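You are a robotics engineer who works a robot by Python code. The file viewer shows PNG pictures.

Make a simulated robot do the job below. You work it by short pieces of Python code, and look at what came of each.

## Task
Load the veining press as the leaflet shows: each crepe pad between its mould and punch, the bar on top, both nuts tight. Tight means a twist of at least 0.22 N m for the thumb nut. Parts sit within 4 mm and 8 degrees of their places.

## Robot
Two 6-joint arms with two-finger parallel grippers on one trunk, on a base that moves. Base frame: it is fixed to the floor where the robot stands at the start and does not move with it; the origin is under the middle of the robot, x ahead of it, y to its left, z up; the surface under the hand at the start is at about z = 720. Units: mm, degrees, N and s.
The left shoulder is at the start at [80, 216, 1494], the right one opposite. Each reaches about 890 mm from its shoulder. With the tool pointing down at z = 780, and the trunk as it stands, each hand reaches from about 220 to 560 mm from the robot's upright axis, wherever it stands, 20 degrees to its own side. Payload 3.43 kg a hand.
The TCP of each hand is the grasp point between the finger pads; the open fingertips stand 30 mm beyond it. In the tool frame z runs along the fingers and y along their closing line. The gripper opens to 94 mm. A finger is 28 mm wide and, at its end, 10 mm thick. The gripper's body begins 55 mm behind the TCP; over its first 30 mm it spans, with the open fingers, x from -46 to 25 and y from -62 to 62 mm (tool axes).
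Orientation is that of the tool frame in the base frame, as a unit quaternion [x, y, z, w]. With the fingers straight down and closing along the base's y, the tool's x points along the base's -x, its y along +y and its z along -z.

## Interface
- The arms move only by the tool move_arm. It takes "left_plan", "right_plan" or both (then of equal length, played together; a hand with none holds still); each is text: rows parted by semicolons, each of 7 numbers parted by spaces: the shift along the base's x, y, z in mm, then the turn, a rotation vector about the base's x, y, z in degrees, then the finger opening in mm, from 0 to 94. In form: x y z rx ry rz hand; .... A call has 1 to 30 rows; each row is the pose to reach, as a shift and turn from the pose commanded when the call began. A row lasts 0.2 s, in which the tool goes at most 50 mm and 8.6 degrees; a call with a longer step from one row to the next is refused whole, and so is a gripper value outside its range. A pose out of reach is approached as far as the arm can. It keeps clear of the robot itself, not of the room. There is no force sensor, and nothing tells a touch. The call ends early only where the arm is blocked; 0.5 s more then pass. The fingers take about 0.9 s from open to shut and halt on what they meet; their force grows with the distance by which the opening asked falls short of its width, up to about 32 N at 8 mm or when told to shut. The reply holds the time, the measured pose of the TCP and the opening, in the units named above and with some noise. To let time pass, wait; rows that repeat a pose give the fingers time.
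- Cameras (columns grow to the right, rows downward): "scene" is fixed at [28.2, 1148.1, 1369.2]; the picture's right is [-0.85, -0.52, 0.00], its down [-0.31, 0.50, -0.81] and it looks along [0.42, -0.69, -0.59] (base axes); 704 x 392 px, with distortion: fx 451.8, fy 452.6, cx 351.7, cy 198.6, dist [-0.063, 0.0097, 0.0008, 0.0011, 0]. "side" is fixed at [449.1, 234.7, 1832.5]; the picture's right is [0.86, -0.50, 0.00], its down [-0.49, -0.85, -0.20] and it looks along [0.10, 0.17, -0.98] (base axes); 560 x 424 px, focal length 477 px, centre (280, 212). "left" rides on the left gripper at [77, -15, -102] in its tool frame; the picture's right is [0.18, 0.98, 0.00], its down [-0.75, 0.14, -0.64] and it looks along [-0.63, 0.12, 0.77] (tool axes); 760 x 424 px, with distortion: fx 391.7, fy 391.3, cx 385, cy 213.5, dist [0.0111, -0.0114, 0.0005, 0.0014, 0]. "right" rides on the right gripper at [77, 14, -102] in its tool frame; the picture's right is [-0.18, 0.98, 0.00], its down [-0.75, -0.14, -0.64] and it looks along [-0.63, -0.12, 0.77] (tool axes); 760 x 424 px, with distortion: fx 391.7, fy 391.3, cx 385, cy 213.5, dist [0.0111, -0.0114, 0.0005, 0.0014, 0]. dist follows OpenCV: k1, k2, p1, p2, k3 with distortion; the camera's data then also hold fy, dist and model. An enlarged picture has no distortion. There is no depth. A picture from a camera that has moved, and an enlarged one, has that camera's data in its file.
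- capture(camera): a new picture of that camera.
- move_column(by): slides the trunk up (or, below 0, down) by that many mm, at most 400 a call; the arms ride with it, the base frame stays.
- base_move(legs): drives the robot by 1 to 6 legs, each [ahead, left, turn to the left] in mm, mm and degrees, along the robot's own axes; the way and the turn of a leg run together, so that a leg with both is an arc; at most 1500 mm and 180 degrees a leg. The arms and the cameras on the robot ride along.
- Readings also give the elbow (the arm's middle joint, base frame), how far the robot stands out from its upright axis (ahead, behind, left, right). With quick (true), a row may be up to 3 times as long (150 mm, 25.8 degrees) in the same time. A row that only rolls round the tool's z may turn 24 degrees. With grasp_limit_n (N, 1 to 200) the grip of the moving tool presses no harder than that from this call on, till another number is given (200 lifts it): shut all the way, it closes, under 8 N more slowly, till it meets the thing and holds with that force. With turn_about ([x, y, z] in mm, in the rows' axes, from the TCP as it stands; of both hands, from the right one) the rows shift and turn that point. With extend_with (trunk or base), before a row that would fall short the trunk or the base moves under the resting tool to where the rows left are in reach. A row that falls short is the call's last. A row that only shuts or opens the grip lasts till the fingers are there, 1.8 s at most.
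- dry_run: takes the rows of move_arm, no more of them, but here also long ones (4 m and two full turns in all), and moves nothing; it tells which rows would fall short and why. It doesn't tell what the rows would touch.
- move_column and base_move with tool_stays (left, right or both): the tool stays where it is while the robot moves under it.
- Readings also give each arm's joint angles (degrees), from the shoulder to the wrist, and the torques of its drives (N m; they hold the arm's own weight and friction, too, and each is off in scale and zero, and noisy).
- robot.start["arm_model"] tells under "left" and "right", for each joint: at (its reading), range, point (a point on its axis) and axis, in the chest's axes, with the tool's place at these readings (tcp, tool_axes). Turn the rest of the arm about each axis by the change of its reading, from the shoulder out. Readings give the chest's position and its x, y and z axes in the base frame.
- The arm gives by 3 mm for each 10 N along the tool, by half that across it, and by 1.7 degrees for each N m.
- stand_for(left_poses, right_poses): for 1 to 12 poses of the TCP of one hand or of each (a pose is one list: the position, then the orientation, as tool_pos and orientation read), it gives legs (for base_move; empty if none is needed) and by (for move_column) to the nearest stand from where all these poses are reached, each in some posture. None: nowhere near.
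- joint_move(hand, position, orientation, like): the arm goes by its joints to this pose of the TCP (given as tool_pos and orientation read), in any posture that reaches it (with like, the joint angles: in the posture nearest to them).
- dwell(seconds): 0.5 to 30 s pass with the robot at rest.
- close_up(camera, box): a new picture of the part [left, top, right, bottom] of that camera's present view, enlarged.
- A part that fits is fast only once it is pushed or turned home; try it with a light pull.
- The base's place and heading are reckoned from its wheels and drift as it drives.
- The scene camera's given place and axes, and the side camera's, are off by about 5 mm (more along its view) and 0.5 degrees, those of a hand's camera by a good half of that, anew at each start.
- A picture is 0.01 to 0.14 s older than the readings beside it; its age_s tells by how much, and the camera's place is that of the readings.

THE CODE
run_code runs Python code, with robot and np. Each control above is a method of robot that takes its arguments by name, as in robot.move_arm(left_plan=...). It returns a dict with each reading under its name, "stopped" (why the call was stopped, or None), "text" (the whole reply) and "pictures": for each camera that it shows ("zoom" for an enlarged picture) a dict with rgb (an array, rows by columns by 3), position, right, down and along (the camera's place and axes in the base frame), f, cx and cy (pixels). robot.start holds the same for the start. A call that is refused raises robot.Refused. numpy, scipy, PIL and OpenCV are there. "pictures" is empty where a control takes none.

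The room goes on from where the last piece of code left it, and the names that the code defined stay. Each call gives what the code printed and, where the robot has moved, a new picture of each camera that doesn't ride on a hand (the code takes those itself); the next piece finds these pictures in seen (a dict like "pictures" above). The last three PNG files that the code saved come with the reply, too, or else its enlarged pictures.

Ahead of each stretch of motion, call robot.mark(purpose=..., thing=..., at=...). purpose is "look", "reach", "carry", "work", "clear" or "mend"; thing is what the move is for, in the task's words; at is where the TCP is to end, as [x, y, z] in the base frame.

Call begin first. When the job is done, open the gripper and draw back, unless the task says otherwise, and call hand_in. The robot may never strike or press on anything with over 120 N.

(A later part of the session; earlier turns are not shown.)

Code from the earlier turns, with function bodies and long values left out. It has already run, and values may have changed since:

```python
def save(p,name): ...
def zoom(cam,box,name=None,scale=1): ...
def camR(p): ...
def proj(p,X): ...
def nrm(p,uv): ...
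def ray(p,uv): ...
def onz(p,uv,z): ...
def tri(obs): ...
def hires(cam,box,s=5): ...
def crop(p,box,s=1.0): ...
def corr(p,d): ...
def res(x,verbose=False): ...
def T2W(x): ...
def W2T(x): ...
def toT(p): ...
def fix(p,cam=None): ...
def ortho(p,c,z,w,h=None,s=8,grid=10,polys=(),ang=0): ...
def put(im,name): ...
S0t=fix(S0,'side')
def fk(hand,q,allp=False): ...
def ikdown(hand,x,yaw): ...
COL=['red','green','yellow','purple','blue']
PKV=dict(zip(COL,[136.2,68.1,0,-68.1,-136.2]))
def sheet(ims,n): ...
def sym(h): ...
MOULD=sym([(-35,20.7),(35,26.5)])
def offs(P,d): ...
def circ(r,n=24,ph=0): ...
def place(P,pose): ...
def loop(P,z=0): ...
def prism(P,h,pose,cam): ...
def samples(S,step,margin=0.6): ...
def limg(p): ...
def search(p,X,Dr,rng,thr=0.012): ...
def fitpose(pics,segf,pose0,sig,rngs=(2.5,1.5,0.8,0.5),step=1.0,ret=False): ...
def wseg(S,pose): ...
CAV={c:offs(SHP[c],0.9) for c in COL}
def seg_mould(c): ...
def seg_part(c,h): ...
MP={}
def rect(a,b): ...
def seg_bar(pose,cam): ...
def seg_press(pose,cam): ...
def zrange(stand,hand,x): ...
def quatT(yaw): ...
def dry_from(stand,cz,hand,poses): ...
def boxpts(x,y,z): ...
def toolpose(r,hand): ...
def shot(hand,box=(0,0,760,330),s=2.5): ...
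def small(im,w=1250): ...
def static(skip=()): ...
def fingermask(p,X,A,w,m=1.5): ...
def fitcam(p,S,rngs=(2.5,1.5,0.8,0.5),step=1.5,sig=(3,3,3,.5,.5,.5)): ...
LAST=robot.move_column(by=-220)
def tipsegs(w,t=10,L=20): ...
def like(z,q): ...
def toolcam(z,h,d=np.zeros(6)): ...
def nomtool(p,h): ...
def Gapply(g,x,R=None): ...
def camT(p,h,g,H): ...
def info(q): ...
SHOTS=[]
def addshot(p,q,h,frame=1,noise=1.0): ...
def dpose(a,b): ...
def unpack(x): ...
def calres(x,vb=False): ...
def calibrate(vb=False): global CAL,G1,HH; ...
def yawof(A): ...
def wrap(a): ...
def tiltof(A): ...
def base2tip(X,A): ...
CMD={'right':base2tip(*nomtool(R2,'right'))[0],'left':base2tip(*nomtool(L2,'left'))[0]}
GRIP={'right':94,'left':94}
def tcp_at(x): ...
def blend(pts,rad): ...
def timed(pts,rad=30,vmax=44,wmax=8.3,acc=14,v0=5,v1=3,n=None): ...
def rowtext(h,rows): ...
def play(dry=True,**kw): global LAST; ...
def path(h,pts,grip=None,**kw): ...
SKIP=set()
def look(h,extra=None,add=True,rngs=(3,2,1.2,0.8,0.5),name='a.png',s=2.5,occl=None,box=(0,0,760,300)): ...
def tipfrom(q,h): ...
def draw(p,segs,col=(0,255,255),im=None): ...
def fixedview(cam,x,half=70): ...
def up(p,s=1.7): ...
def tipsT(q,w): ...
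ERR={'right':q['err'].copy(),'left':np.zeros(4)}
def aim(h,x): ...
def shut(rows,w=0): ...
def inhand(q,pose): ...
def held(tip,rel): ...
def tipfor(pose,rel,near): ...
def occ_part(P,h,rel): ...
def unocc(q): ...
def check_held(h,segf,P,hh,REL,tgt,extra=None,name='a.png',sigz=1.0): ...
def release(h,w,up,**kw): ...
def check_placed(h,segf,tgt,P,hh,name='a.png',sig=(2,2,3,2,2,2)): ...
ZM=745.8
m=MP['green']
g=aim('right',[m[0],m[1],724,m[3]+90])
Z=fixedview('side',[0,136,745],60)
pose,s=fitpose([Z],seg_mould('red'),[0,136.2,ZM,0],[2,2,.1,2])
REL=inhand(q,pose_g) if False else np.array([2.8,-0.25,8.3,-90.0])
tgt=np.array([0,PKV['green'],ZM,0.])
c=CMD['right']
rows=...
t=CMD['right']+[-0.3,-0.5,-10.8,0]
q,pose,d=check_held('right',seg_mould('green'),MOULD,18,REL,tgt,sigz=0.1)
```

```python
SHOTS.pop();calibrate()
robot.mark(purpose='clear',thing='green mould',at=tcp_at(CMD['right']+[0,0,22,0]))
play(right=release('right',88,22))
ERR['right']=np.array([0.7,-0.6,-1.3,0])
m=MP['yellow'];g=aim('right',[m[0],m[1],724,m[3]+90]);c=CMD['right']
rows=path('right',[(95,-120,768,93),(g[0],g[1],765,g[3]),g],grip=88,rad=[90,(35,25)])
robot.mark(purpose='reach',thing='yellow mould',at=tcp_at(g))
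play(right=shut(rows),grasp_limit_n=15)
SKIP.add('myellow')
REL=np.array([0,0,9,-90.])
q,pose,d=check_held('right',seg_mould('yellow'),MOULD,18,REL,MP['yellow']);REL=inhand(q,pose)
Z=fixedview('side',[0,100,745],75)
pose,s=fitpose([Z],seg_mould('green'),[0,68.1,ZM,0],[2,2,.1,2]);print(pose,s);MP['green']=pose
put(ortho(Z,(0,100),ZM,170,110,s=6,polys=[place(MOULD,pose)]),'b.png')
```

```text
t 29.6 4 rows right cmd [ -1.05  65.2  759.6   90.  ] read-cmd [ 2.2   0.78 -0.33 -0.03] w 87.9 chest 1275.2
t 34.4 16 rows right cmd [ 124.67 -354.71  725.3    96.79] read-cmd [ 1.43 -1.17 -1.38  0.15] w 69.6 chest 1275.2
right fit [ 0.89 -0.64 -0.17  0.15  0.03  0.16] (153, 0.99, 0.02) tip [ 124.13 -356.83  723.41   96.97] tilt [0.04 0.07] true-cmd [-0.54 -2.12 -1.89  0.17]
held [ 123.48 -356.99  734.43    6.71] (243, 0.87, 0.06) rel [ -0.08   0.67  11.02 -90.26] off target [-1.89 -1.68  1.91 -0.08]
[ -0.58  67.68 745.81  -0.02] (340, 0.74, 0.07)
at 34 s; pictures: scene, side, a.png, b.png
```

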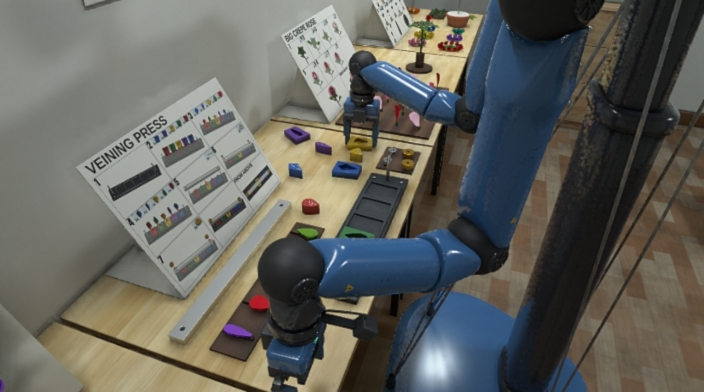

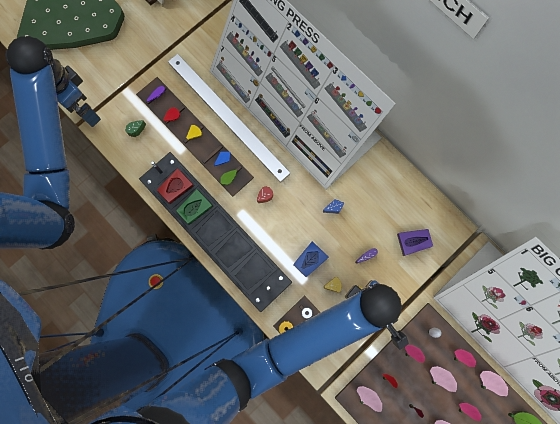

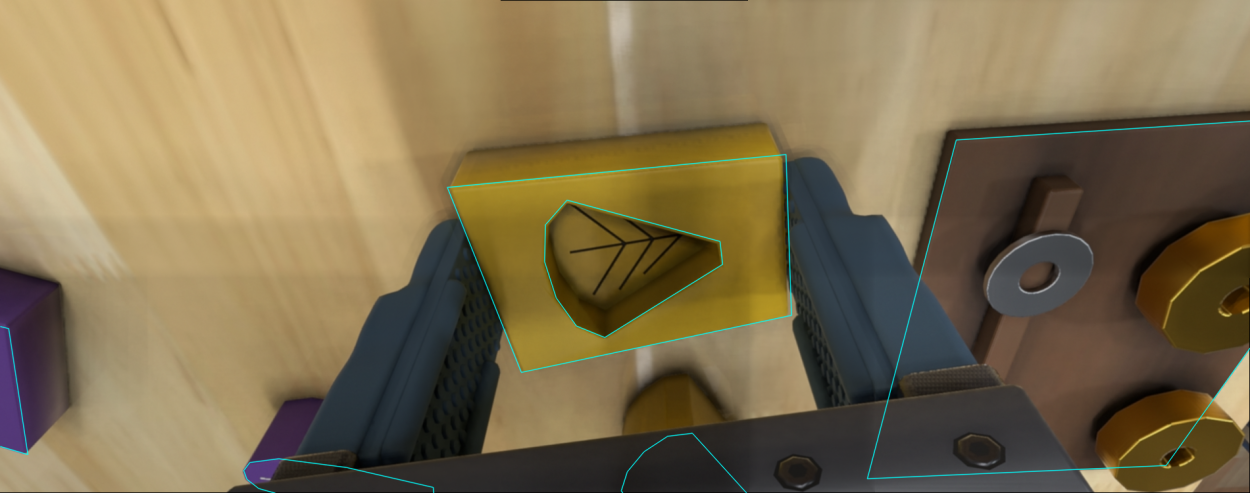

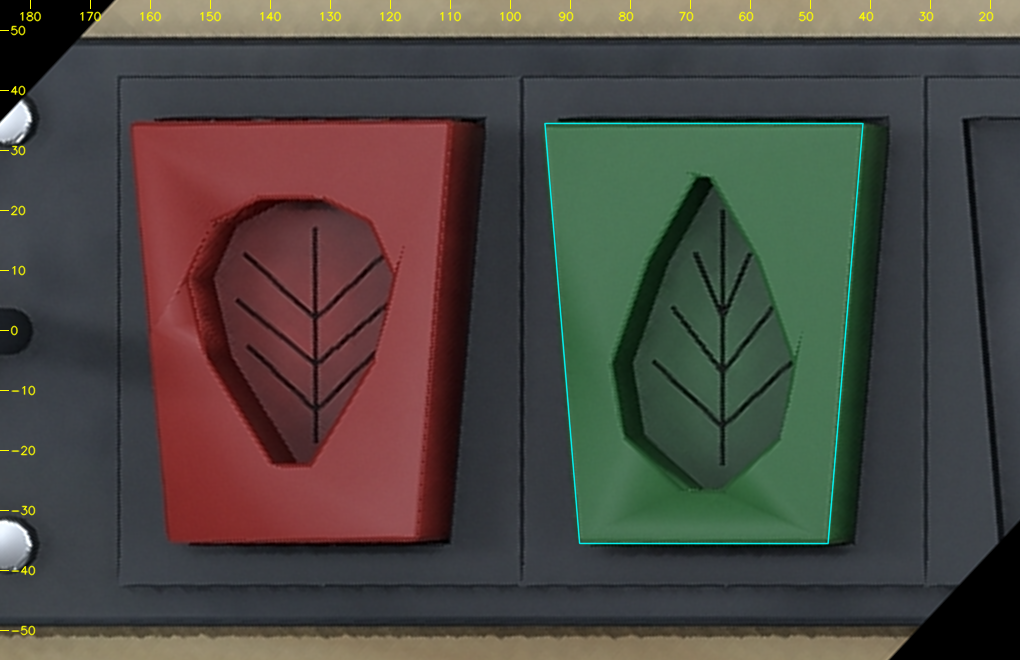

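```python
SHOTS.pop();calibrate()
SKIP.discard('mgreen');SKIP.add('kgreen')
REL=np.array([0.9,0.0,9.4,-90.0])
ERR['right']=np.array([0.9,0.0,-1.4,0])
tgt=np.array([0,PKV['yellow'],ZM,0.]);t=aim('right',tipfor(tgt,REL,90));c=CMD['right']
rows=path('right',[(c[0],c[1],764,c[3]),(100,-130,763,93),(t[0],t[1],761,t[3]),(t[0],t[1],t[2]+9,t[3])],rad=[(26,22),70,(30,8)])
robot.mark(purpose='carry',thing='yellow mould',at=tcp_at(t))
play(right=rows)
q,pose,d=check_held('right',seg_mould('yellow'),MOULD,18,REL,tgt,sigz=0.1)
Z=fixedview('scene',pose[:3],60)
p2,s=fitpose([Z],lambda a,b:np.r_[prism(MOULD,18,a,b),loop(CAV['yellow'])],pose,[2,2,.1,2]);print(p2,s)
put(draw(up(Z),wseg(np.r_[prism(MOULD,18,p2,Z),loop(CAV['yellow'])],p2)),'b.png')
```

```text
t 37.7 15 rows right cmd [ -0.9  -0.9 746.8  90. ] read-cmd [ 0.55 -3.18  1.54  0.31] w 69.6 chest 1275.2
right fit [ 1.71  1.13  0.32  0.27 -0.19 -0.17] (525, 0.74, 0.07) tip [ -0.07  -3.56 746.34  90.24] tilt [-0.3  -0.15] true-cmd [ 0.83 -2.66 -0.46  0.24]
held [ -0.2   -1.99 755.67   0.16] (254, 0.85, 0.05) rel [  1.57   0.12   9.34 -90.08] off target [-0.2  -1.99  9.87  0.16]
[  0.16  -2.89 755.67  -0.07] (369, 0.56, 0.22)
at 38 s; pictures: scene, side, a.png, b.png
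```

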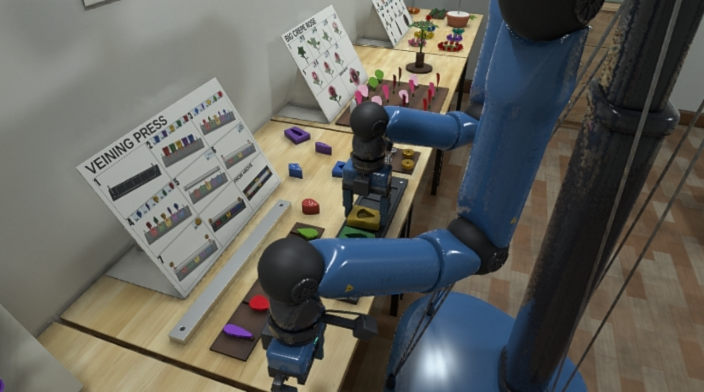

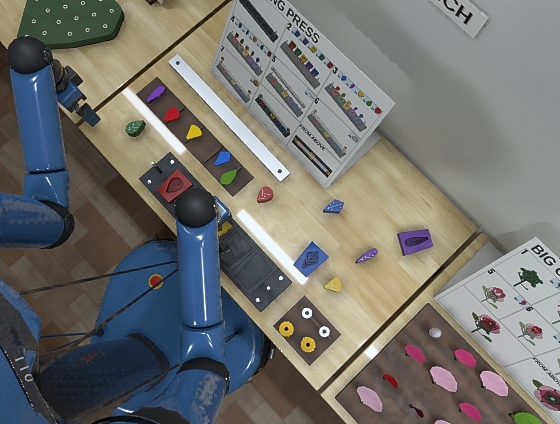

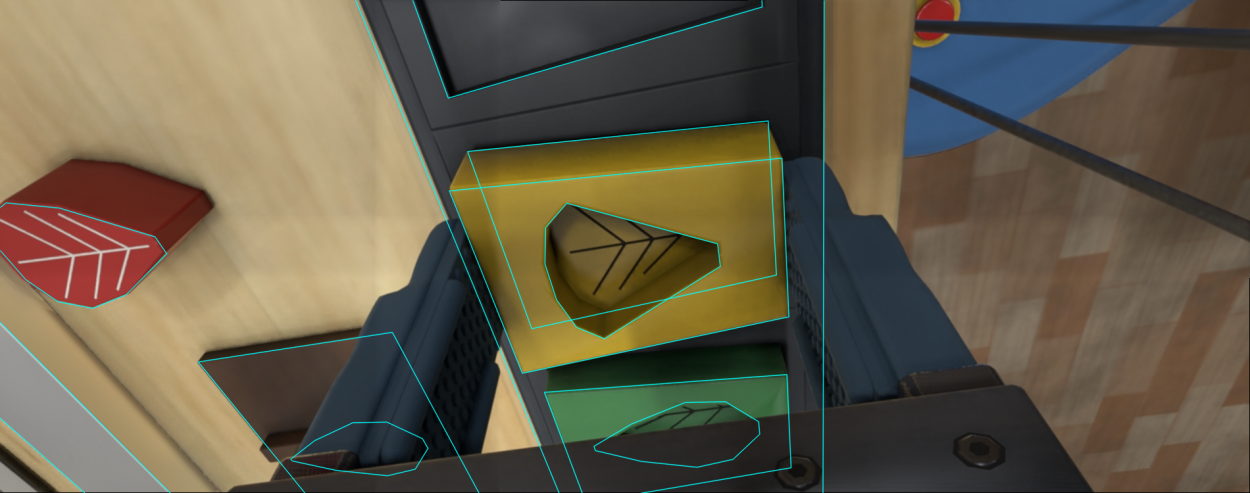

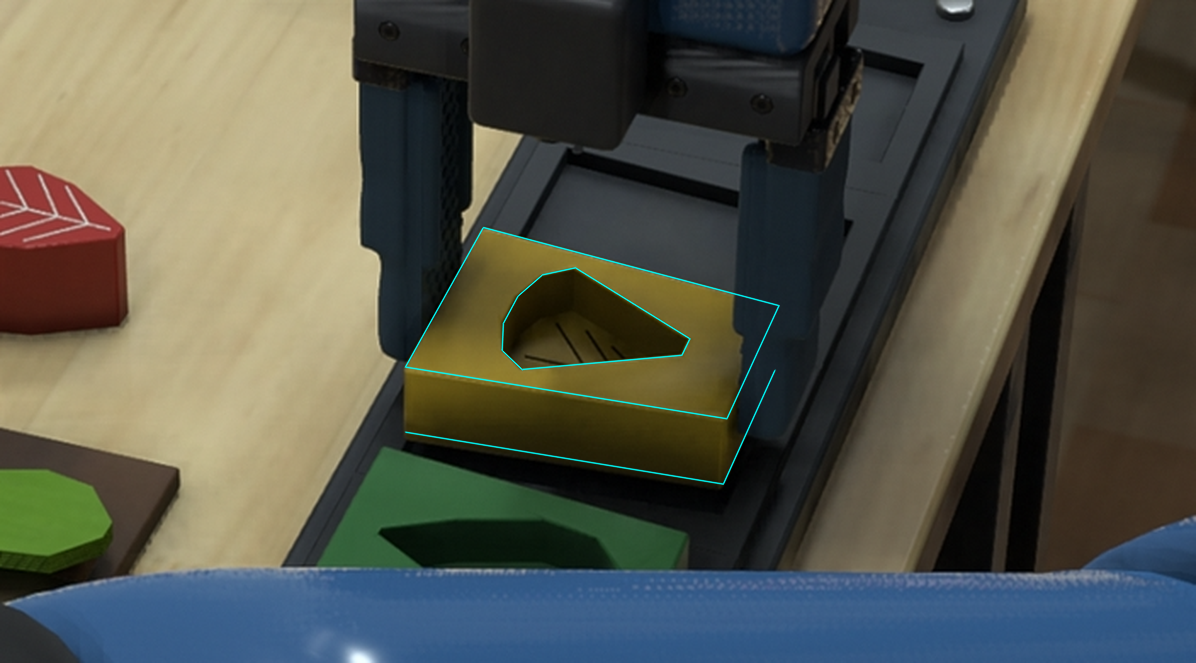

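```python
REL=np.array([1.3,0.0,9.8,-90.0])
t=CMD['right']+[0,2.3,-4,-0.1]
play(right=path('right',[t],acc=6,v0=3,v1=1.5))
def both(h,segf,P,hh,REL,tgt,extra=None,segs=None,cams=('scene',),half=60,occ=None):
    q=look(h,occl=occ_part(P,hh,REL),extra=extra,name=None)
    p0=held(q['tip'],REL)
    pose,s=fitpose([unocc(q)],segf,p0,[3,3,.05,3]);print('hand ',pose,s,'rel',inhand(q,pose))
    Zs_=[fixedview(c,pose[:3],half) for c in cams]
    for Z in Zs_:
        Z['mask']=fingermask(Z,q['tip'][:3]-q['R'][:,2]*30,q['R'],q['raw']['w'],m=0.5) if occ else None
        p2,s=fitpose([Z],segs or segf,pose,[3,3,.05,3]);print('fixed',p2,s)
    pose,s=fitpose([unocc(q)]+Zs_,lambda a,b:(segf if b is not None and b.get('cam')==h else (segs or segf))(a,b),pose,[3,3,2,3])
    d=pose-tgt;d[3]=wrap(d[3]);print('joint',pose,s,'rel',inhand(q,pose),'off',d)
    put(small(draw(q,np.r_[q['S'],wseg(segf(pose,q),pose)])),'a.png')
    put(draw(up(Zs_[0]),wseg((segs or segf)(pose,Zs_[0]),pose)),'b.png')
    return q,pose,d
q,pose,d=both('right',seg_mould('yellow'),MOULD,18,REL,tgt)
```

```text
t 38.6 2 rows right cmd [ -0.9   1.4 742.8  89.9] read-cmd [ 0.24 -0.85  0.08 -0.02] w 69.6 chest 1275.2
right fit [ 0.93  1.13  1.06  0.24  0.02 -0.16] (551, 0.65, 0.1) tip [ -0.63   0.07 742.74  89.81] tilt [-0.24 -0.14] true-cmd [ 0.27 -1.33 -0.06 -0.09]
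hand  [ -0.83   1.44 752.48  -0.22] (255, 0.84, 0.1) rel [  1.36   0.2    9.74 -90.03]
fixed [ -0.95   1.39 752.48  -0.51] (306, 0.72, 0.17)
joint [ -0.91   1.47 752.47  -0.33] (560, 0.78, 0.12) rel [  1.4    0.28   9.73 -90.14] off [-0.91  1.47  6.67 -0.33]
at 39 s; pictures: scene, side, a.png, b.png
```

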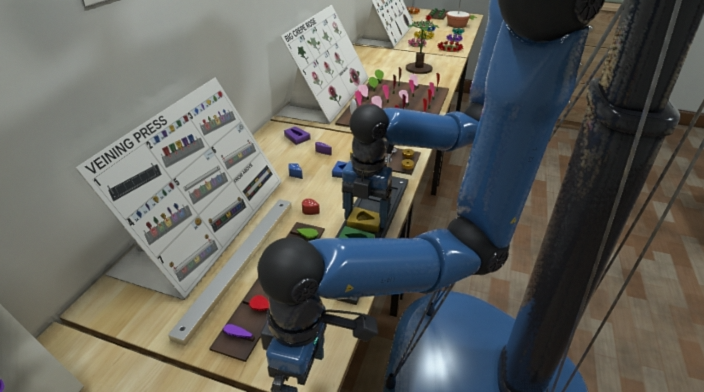

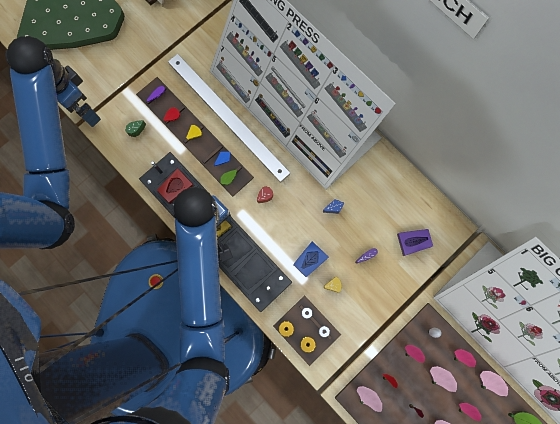

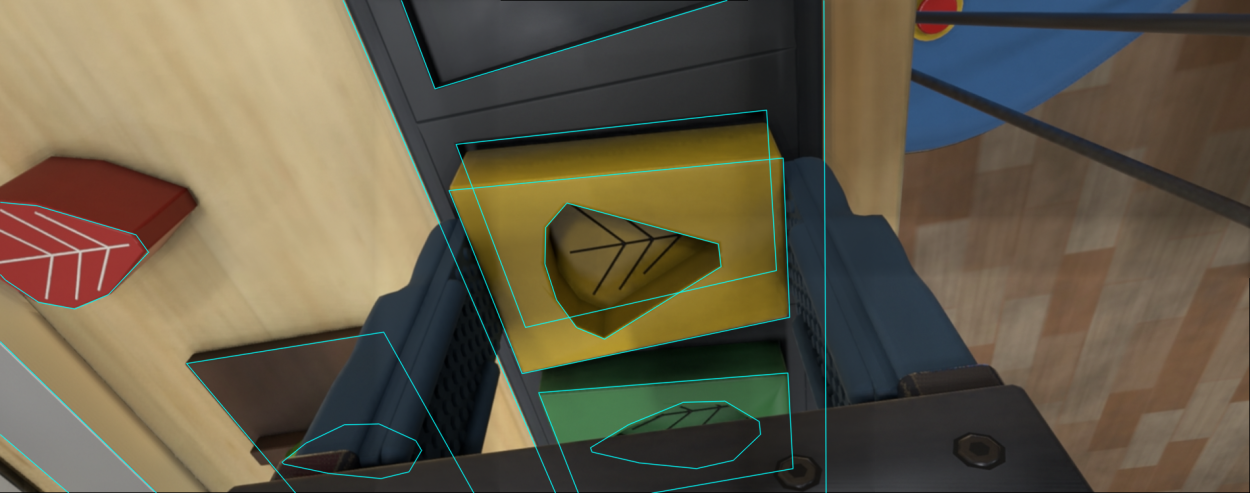

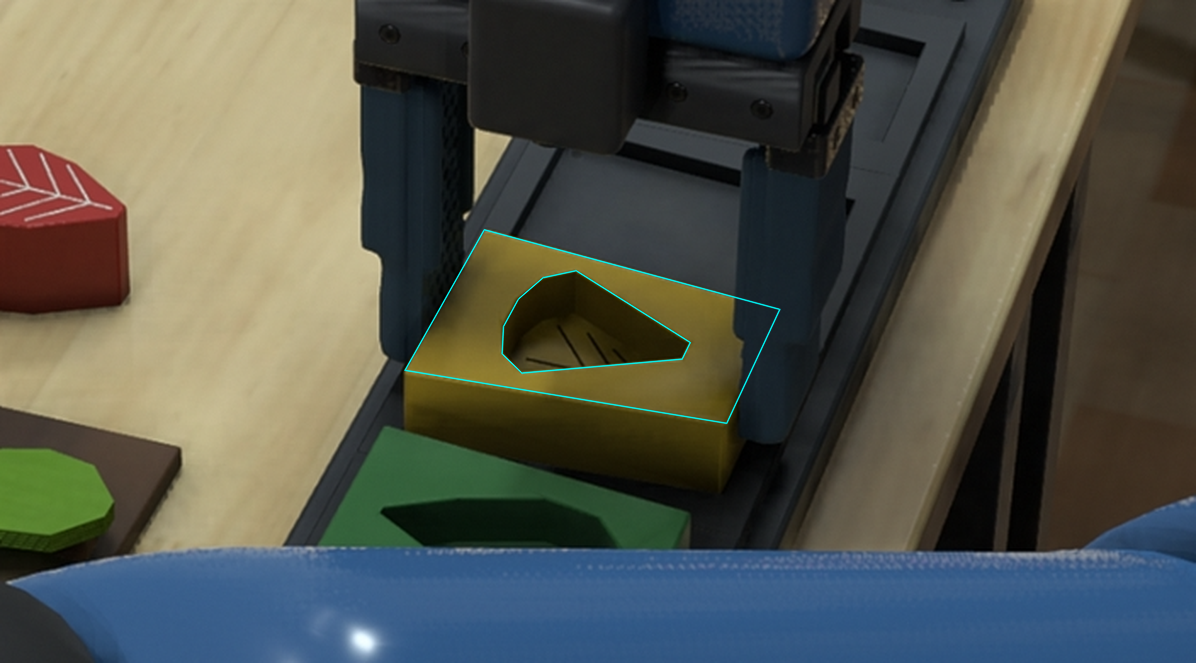

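```python
def settle_in(h,d,dz,lead=0.8,n=3):
    """take out the offset d (u,v,.,yaw) in the first two rows, then sink by dz"""
    c=CMD[h];a=c-np.array([d[0],d[1],0,d[3]]);g=GRIP[h]
    R=[np.r_[a-[0,0,lead*.4,0],g],np.r_[a-[0,0,lead,0],g]]
    for k in range(1,n+1):R.append(np.r_[a-[0,0,lead+(dz-lead)*k/n,0],g])
    return np.array(R)
play(right=settle_in('right',[-0.8,1.3,0,-0.2],7.4))
q,pose,d=both('right',seg_mould('yellow'),MOULD,18,REL,tgt);print(LAST['right_joint torques'])
```

```text
t 39.8 5 rows right cmd [ -0.1   0.1 735.4  90.1] read-cmd [ 0.51 -1.04  2.74  0.19] w 69.6 chest 1275.5
right fit [ 0.84 -0.68  0.35  0.29 -0.11 -0.11] (420, 0.82, 0.07) tip [  0.18  -1.11 737.76  90.25] tilt [-0.15 -0.27] true-cmd [ 0.28 -1.21  2.36  0.15]
hand  [ -0.07   0.18 747.5    0.32] (255, 0.79, 0.11) rel [  1.29   0.25   9.74 -89.93]
fixed [  0.16   0.61 747.5   -0.19] (306, 0.62, 0.16)
joint [  0.19   0.35 747.22   0.21] (559, 0.7, 0.13) rel [  1.46  -0.01   9.47 -90.04] off [0.19 0.35 1.42 0.21]
[-0.8, 6.56, -0.06, 4.09, 0.05, 0.36, -0.05]
at 40 s; pictures: scene, side, a.png, b.png
```

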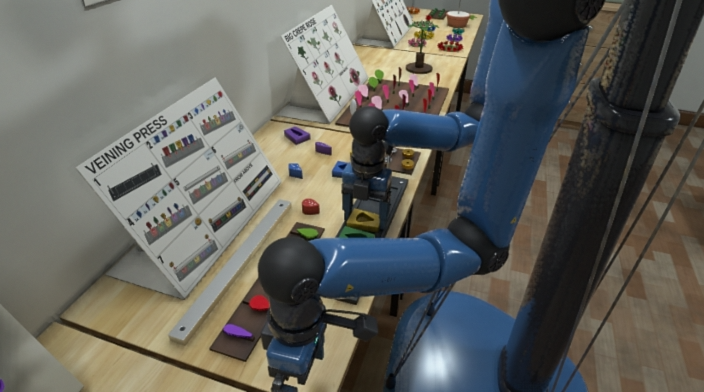

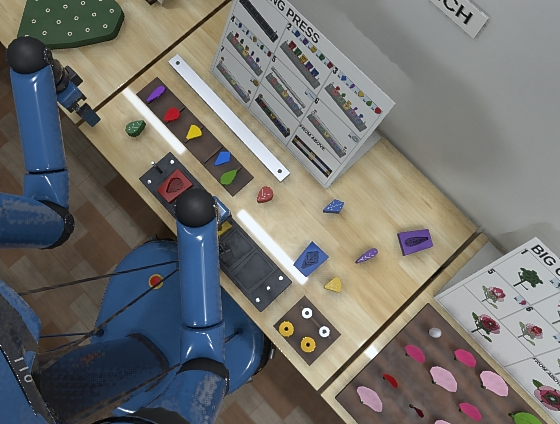

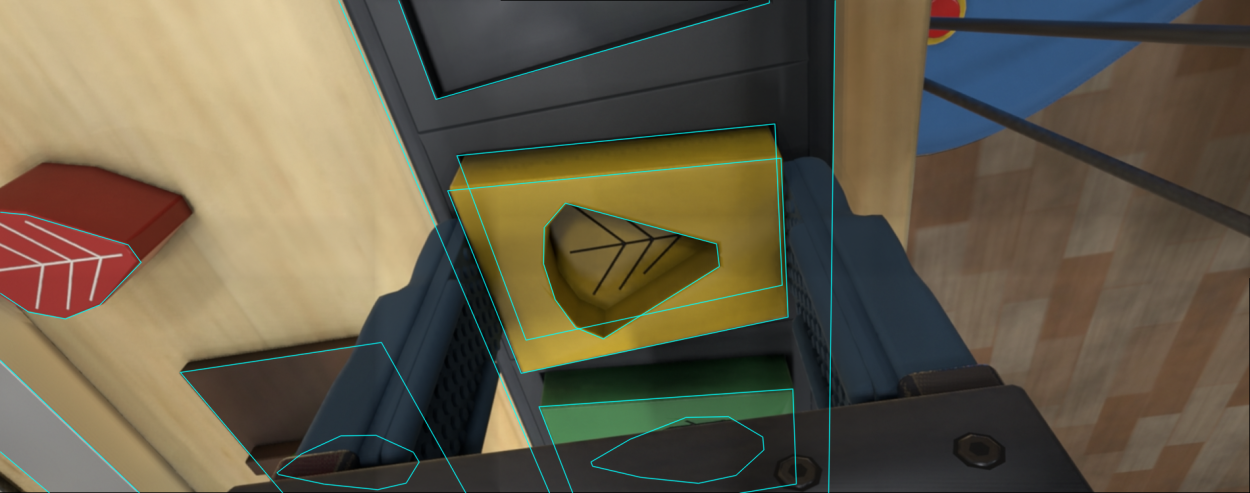

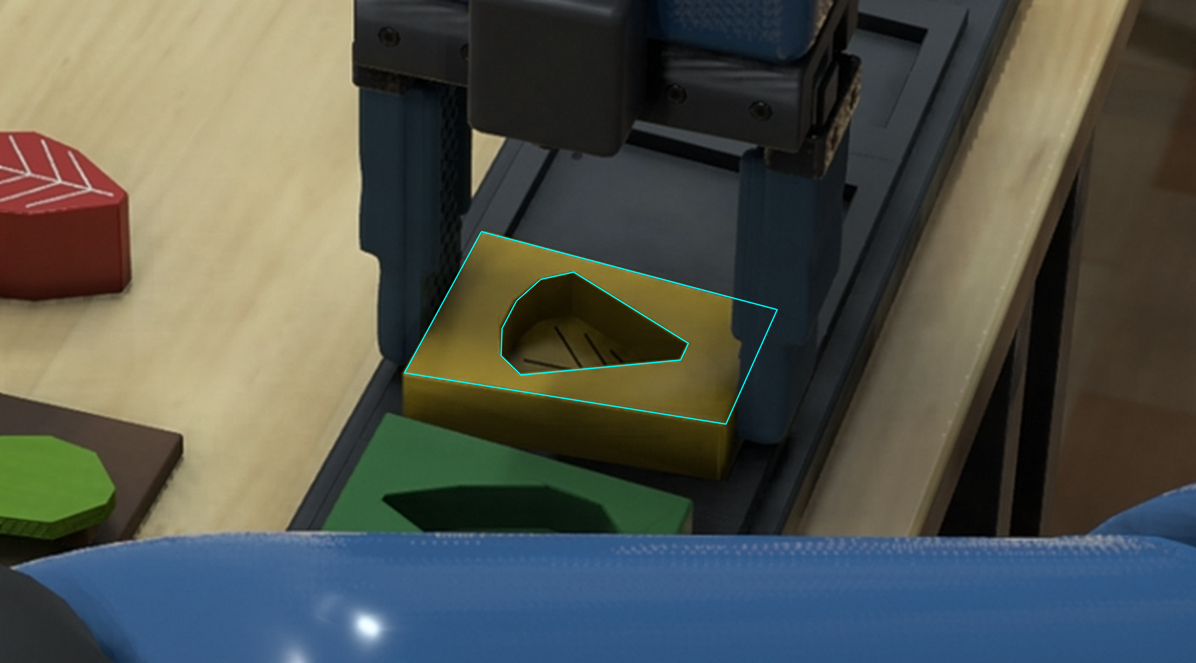

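```python
ZM=746.9;ZT=713.85
robot.mark(purpose='clear',thing='yellow mould',at=tcp_at(CMD['right']+[0,0,22,0]))
play(right=release('right',86,22))
ERR['right']=np.array([0.3,-1.3,-1.2,0])
m=MP['blue'];g=aim('right',[m[0],m[1],724,m[3]+90]);c=CMD['right']
rows=path('right',[(100,-110,765,92),(g[0],g[1],762,g[3]),g],grip=86,rad=[70,(35,25)])
robot.mark(purpose='reach',thing='blue mould',at=tcp_at(g))
play(right=shut(rows),grasp_limit_n=15)
SKIP.add('mblue')
REL=np.array([0,0,9,-90.])
q,pose,d=check_held('right',seg_mould('blue'),MOULD,18,REL,MP['blue'],sigz=0.3);REL=inhand(q,pose)
Z=fixedview('side',[0,68,745],110)
for c in COL[:3]:
    MP[c],s=fitpose([Z],seg_mould(c),[0,PKV[c],ZM,0],[2,2,.01,2]);print(c,MP[c],s)
put(ortho(Z,(0,68),ZM,230,110,s=5,polys=[place(MOULD,MP[c]) for c in COL[:3]]),'b.png')
```

```text
t 41.4 4 rows right cmd [ -0.1   0.1 757.4  90.1] read-cmd [ 0.28  0.06 -1.55  0.18] w 85.9 chest 1275.2
t 45.2 11 rows right cmd [ 113.48 -204.64  725.2    92.64] read-cmd [ 1.26 -1.09 -0.21 -0.01] w 69.8 chest 1275.3
right fit [ 0.26 -0.3  -0.15  0.06 -0.12  0.07] (125, 0.89, 0.04) tip [ 115.58 -206.35  725.13   92.5 ] tilt [-0.13 -0.08] true-cmd [ 2.1  -1.71 -0.07 -0.15]
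held [ 114.98 -205.41  733.08    2.55] (271, 0.88, 0.08) rel [  0.96   0.56   7.95 -89.95] off target [ 1.2   0.53  0.07 -0.09]
red [ -0.41 136.16 746.9    0.22] (309, 0.72, 0.13)
green [ -0.58  67.34 746.9   -0.06] (340, 0.75, 0.09)
yellow [  0.2    0.28 746.9   -0.43] (318, 0.65, 0.18)
at 45 s; pictures: scene, side, a.png, b.png
```

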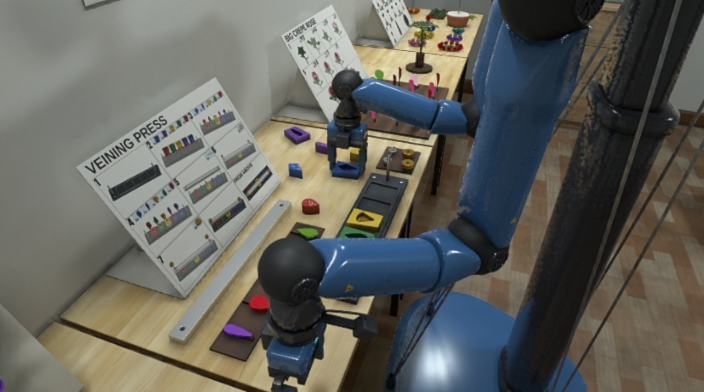

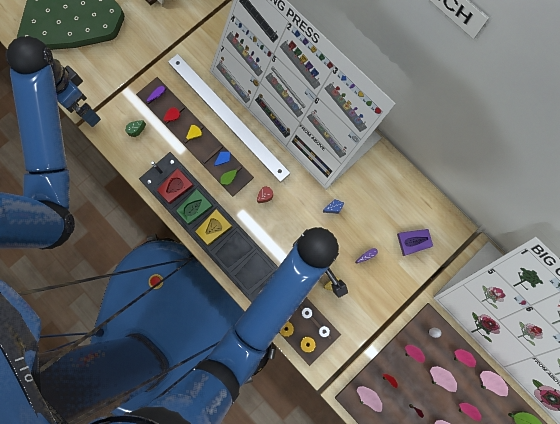

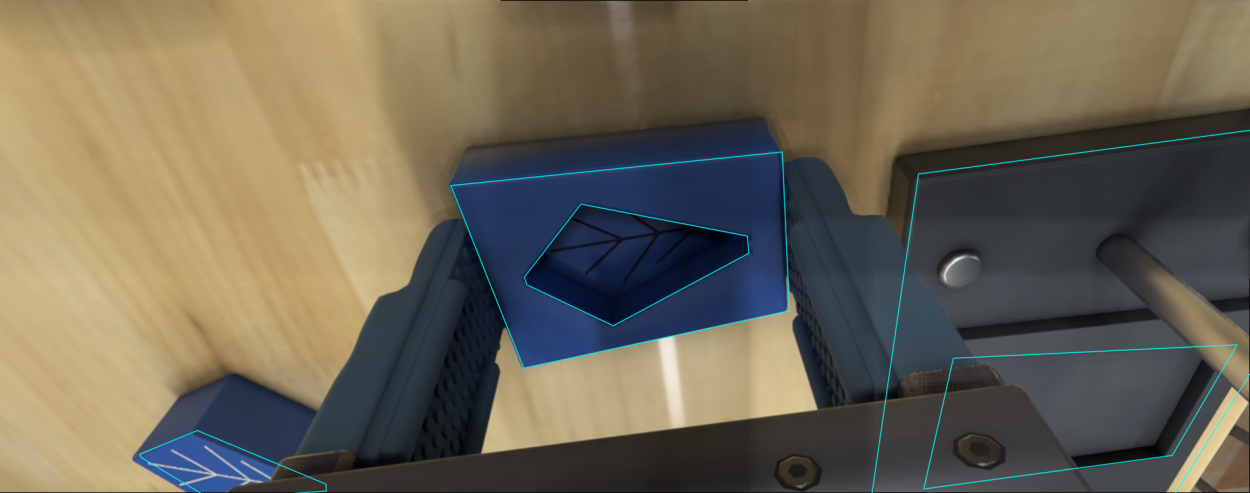

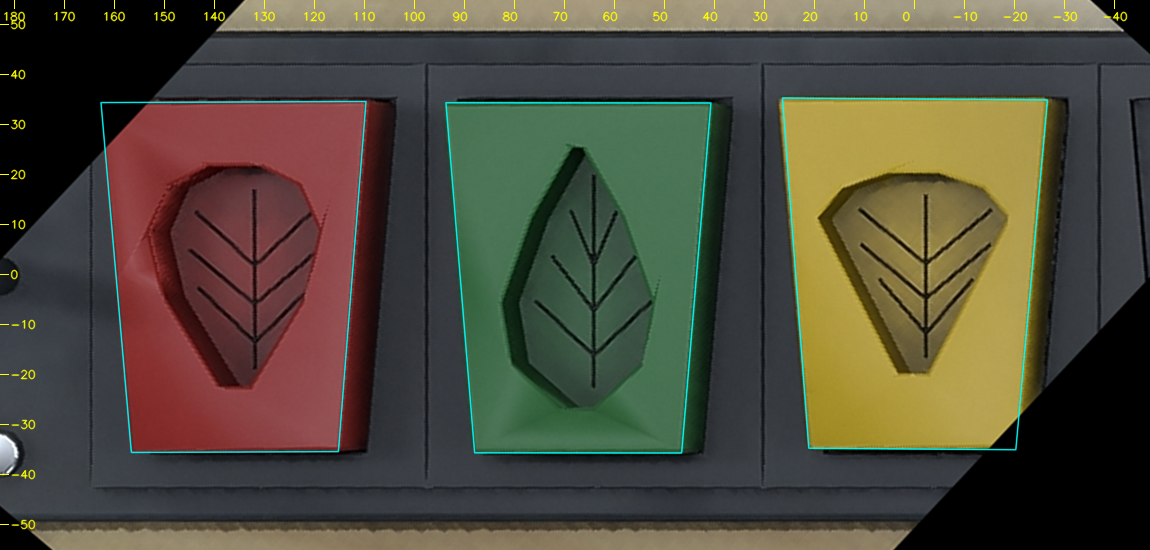

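```python
SKIP.discard('myellow');SKIP.add('kyellow')
REL=np.array([0.9,0.2,8.0,-90.0])
ERR['right']=np.array([0.8,-1.2,-0.6,0])
tgt=np.array([0,PKV['blue'],ZM,0.]);t=aim('right',tipfor(tgt,REL,90));c=CMD['right']
def tail(rows,dz=(3,1.8,1.0)):
    R=[rows[-1]-[0,0,sum(dz[:k+1]),0,0] for k in range(len(dz))];return np.r_[rows,R]
rows=tail(path('right',[(c[0],c[1],761,c[3]),(95,-137,761,91),(t[0],t[1],760,t[3]),(t[0],t[1],t[2]+7.5+5.8,t[3])],rad=[(24,22),40,(25,5)],v1=5))
robot.mark(purpose='carry',thing='blue mould',at=tcp_at(t))
play(right=rows)
q,pose,d=both('right',seg_mould('blue'),MOULD,19,REL,tgt)
```

```text
t 48.2 12 rows right cmd [  -0.6 -135.9  747.    90. ] read-cmd [ 0.32 -1.67 -2.15 -0.14] w 69.8 chest 1275.2
right fit [ 0.29  0.38 -1.37  0.25 -0.06  0.02] (179, 0.88, 0.02) tip [  -0.58 -137.62  746.79   89.87] tilt [-0.39 -0.37] true-cmd [ 0.02 -1.72 -0.21 -0.13]
hand  [  -1.15 -136.6   754.76    0.2 ] (271, 0.85, 0.08) rel [  1.01   0.58   7.97 -89.67]
fixed [  -1.52 -136.31  754.76   -1.26] (333, 0.62, 0.13)
joint [  -1.26 -136.51  754.63    0.09] (593, 0.67, 0.14) rel [  1.11   0.68   7.84 -89.78] off [-1.26 -0.31  7.73  0.09]
at 48 s; pictures: scene, side, a.png, b.png
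```

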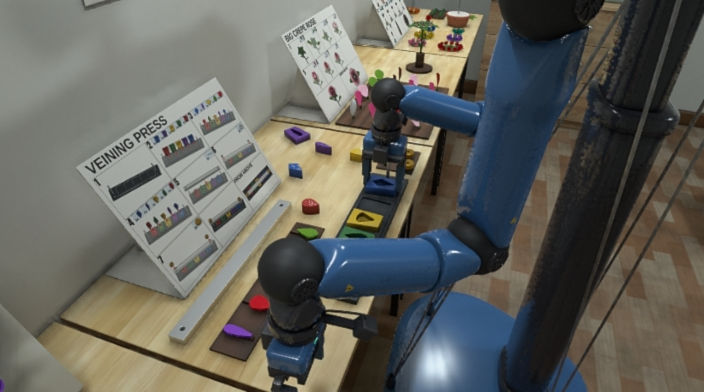

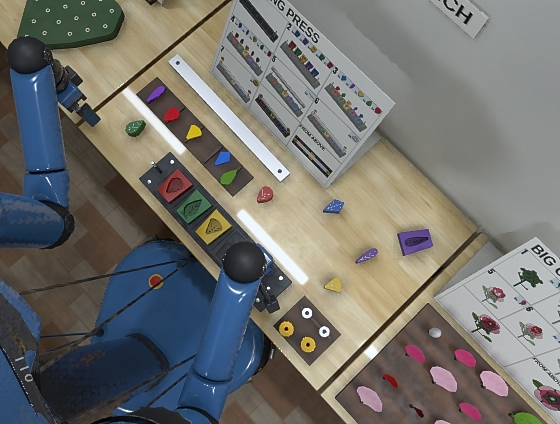

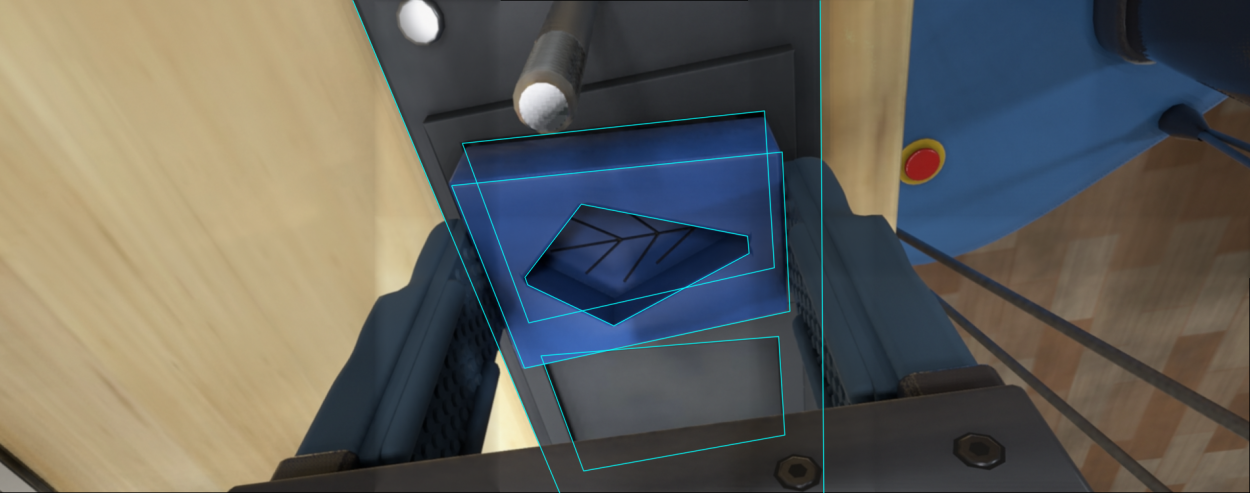

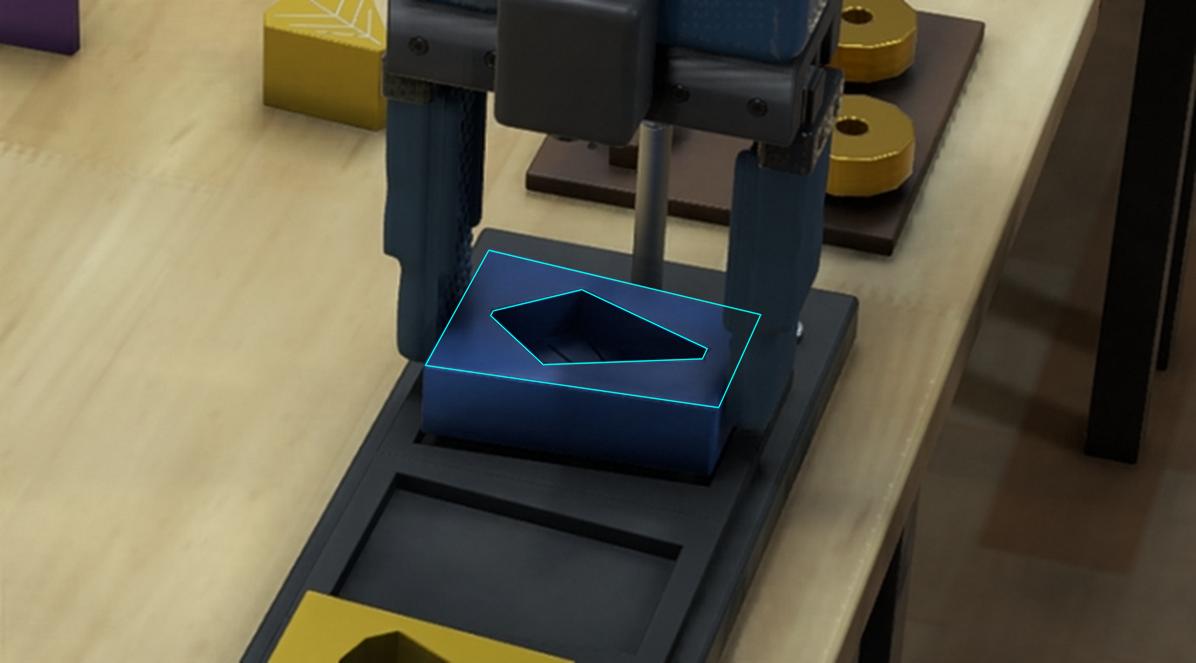

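```python
play(right=settle_in('right',[-1.15,-0.3,0,0],8.6,lead=2.2))
q,pose,d=both('right',seg_mould('blue'),MOULD,19,REL,tgt);print(LAST['right_joint torques'])
```

```text
t 49.4 5 rows right cmd [   0.55 -135.6   738.4    90.  ] read-cmd [ 0.75 -0.47  0.77 -0.14] w 69.8 chest 1275.4
right fit [ 0.44  0.21 -1.17  0.17 -0.1  -0.02] (193, 0.9, 0.02) tip [   0.72 -136.68  739.88   89.88] tilt [-0.23 -0.33] true-cmd [ 0.17 -1.08  1.48 -0.12]
hand  [   0.04 -135.68  747.87    0.13] (261, 0.92, 0.04) rel [  0.99   0.69   8.   -89.74]
fixed [  -0.27 -135.18  747.87   -1.25] (327, 0.59, 0.15)
joint [   0.03 -135.54  747.65   -0.  ] (585, 0.74, 0.13) rel [  1.14   0.7    7.77 -89.88] off [ 0.03  0.66  0.75 -0.  ]
[-0.67, 2.12, -0.24, 5.77, 0.29, -0.18, -0.14]
at 49 s; pictures: scene, side, a.png, b.png
```

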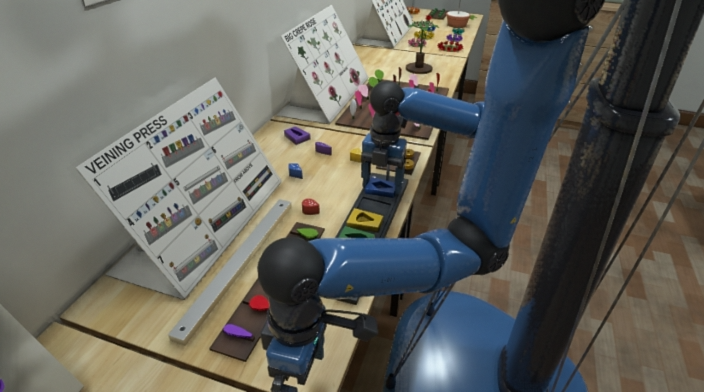

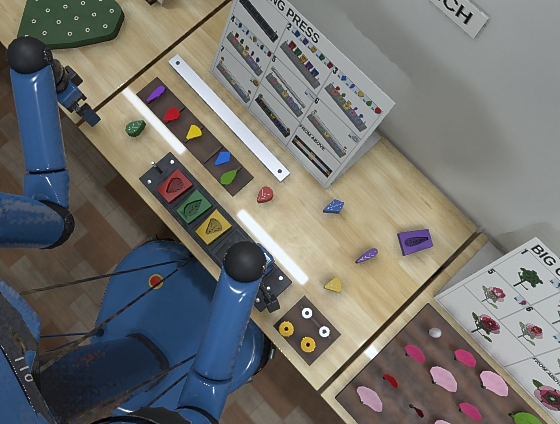

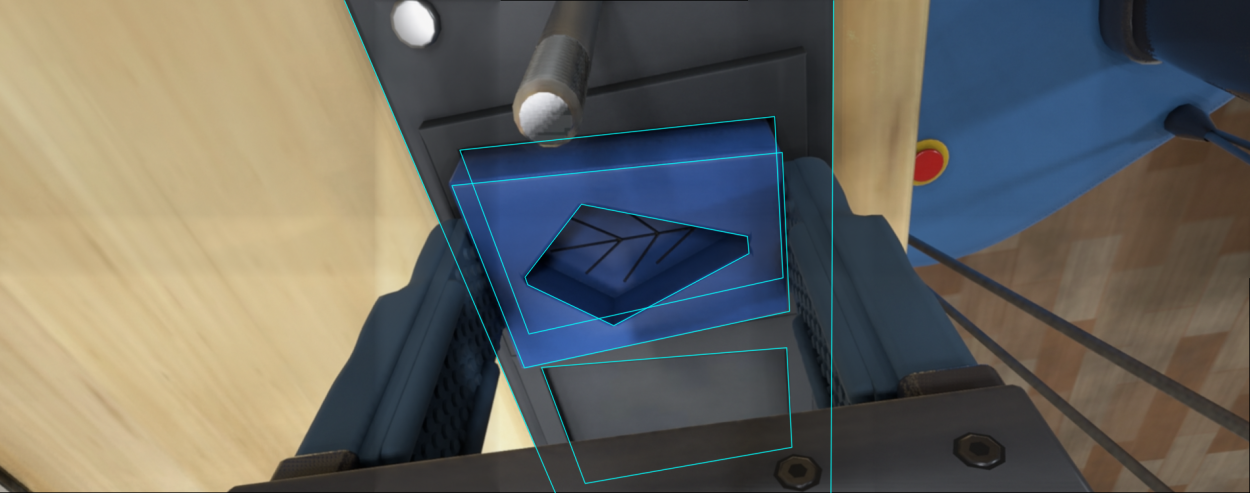

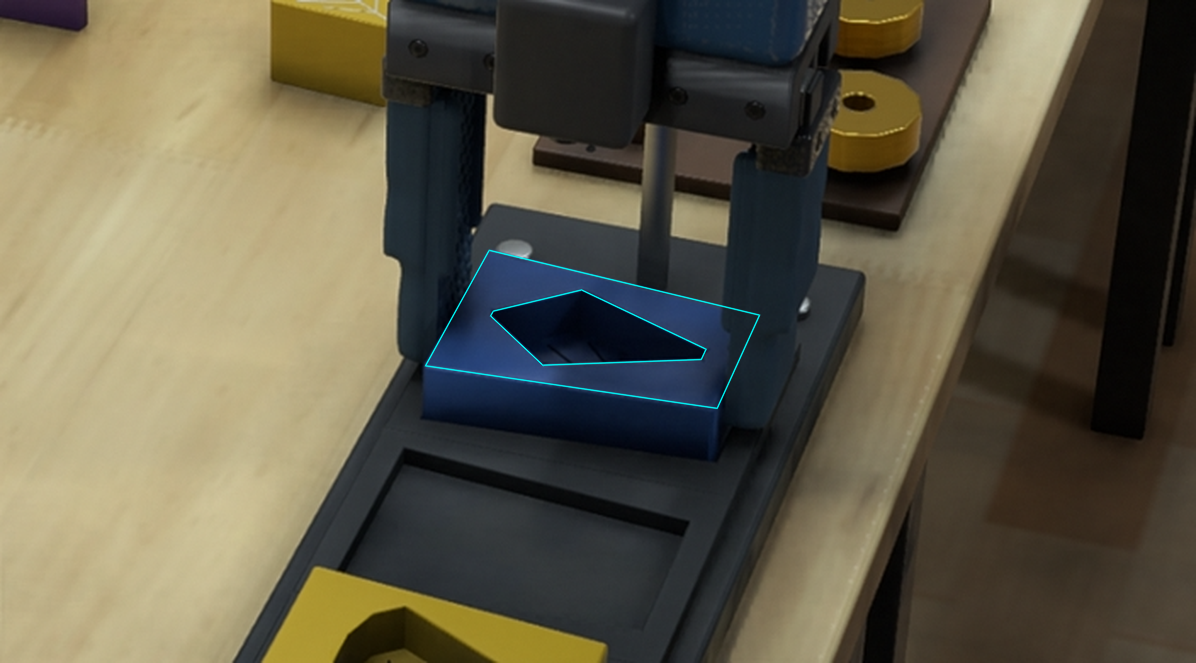

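```python
print('next leaflet corner',onz(S0t,[(433,299)],716),onz(S0t,[(470,268)],716))
robot.mark(purpose='clear',thing='blue mould',at=tcp_at(CMD['right']+[0,0,21,0]))
play(right=release('right',86,21))
ERR['right']=np.array([0.0,-2.0,-1.0,0])
m=MP['purple'];g=aim('right',[m[0],m[1],724.3,m[3]-90]);c=CMD['right']
rows=path('right',[(120,-150,765,82),(g[0],g[1],762,g[3]),g],grip=88,rad=[60,(35,25)])
robot.mark(purpose='reach',thing='purple mould',at=tcp_at(g))
play(right=shut(rows),grasp_limit_n=15)
SKIP.add('mpurple')
REL=np.array([0,0,9,90.])
q,pose,d=check_held('right',seg_mould('purple'),MOULD,18,REL,MP['purple'],sigz=0.3);REL=inhand(q,pose)
Z=fixedview('scene',[0,-100,745],90)
for c in ('blue',):
    MP[c],s=fitpose([Z],seg_mould(c),[0,PKV[c],ZM,0],[2,2,.01,2]);print(c,MP[c],s)
put(draw(up(Z),wseg(seg_mould('blue')(0,0),MP['blue'])),'b.png')
```

```text
next leaflet corner [[ 259.45 -463.96  716.  ]] [[ 374.1  -474.23  716.  ]]
t 51.0 4 rows right cmd [   0.55 -135.6   759.4    90.  ] read-cmd [-1.08 -1.96 -1.32 -0.15] w 85.8 chest 1275.2
t 55.7 15 rows right cmd [ 324.12 -341.35  725.3    59.55] read-cmd [ 0.65 -0.95  0.2   0.14] w 69.8 chest 1275.2
right fit [ 1.2  -1.16  2.34  0.07 -0.04 -0.02] (52, 1.0, 0.05) tip [ 324.37 -342.31  722.     59.66] tilt [-0.19 -0.03] true-cmd [ 0.25 -0.95 -3.3   0.11]
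held [ 324.35 -341.87  730.78  149.21] (246, 0.8, 0.08) rel [ 0.37  0.23  8.77 89.55] off target [ 0.23  1.48 -1.94 -0.33]
blue [   0.11 -136.4   746.9    -0.4 ] (349, 0.55, 0.16)
at 56 s; pictures: scene, side, a.png, b.png
```

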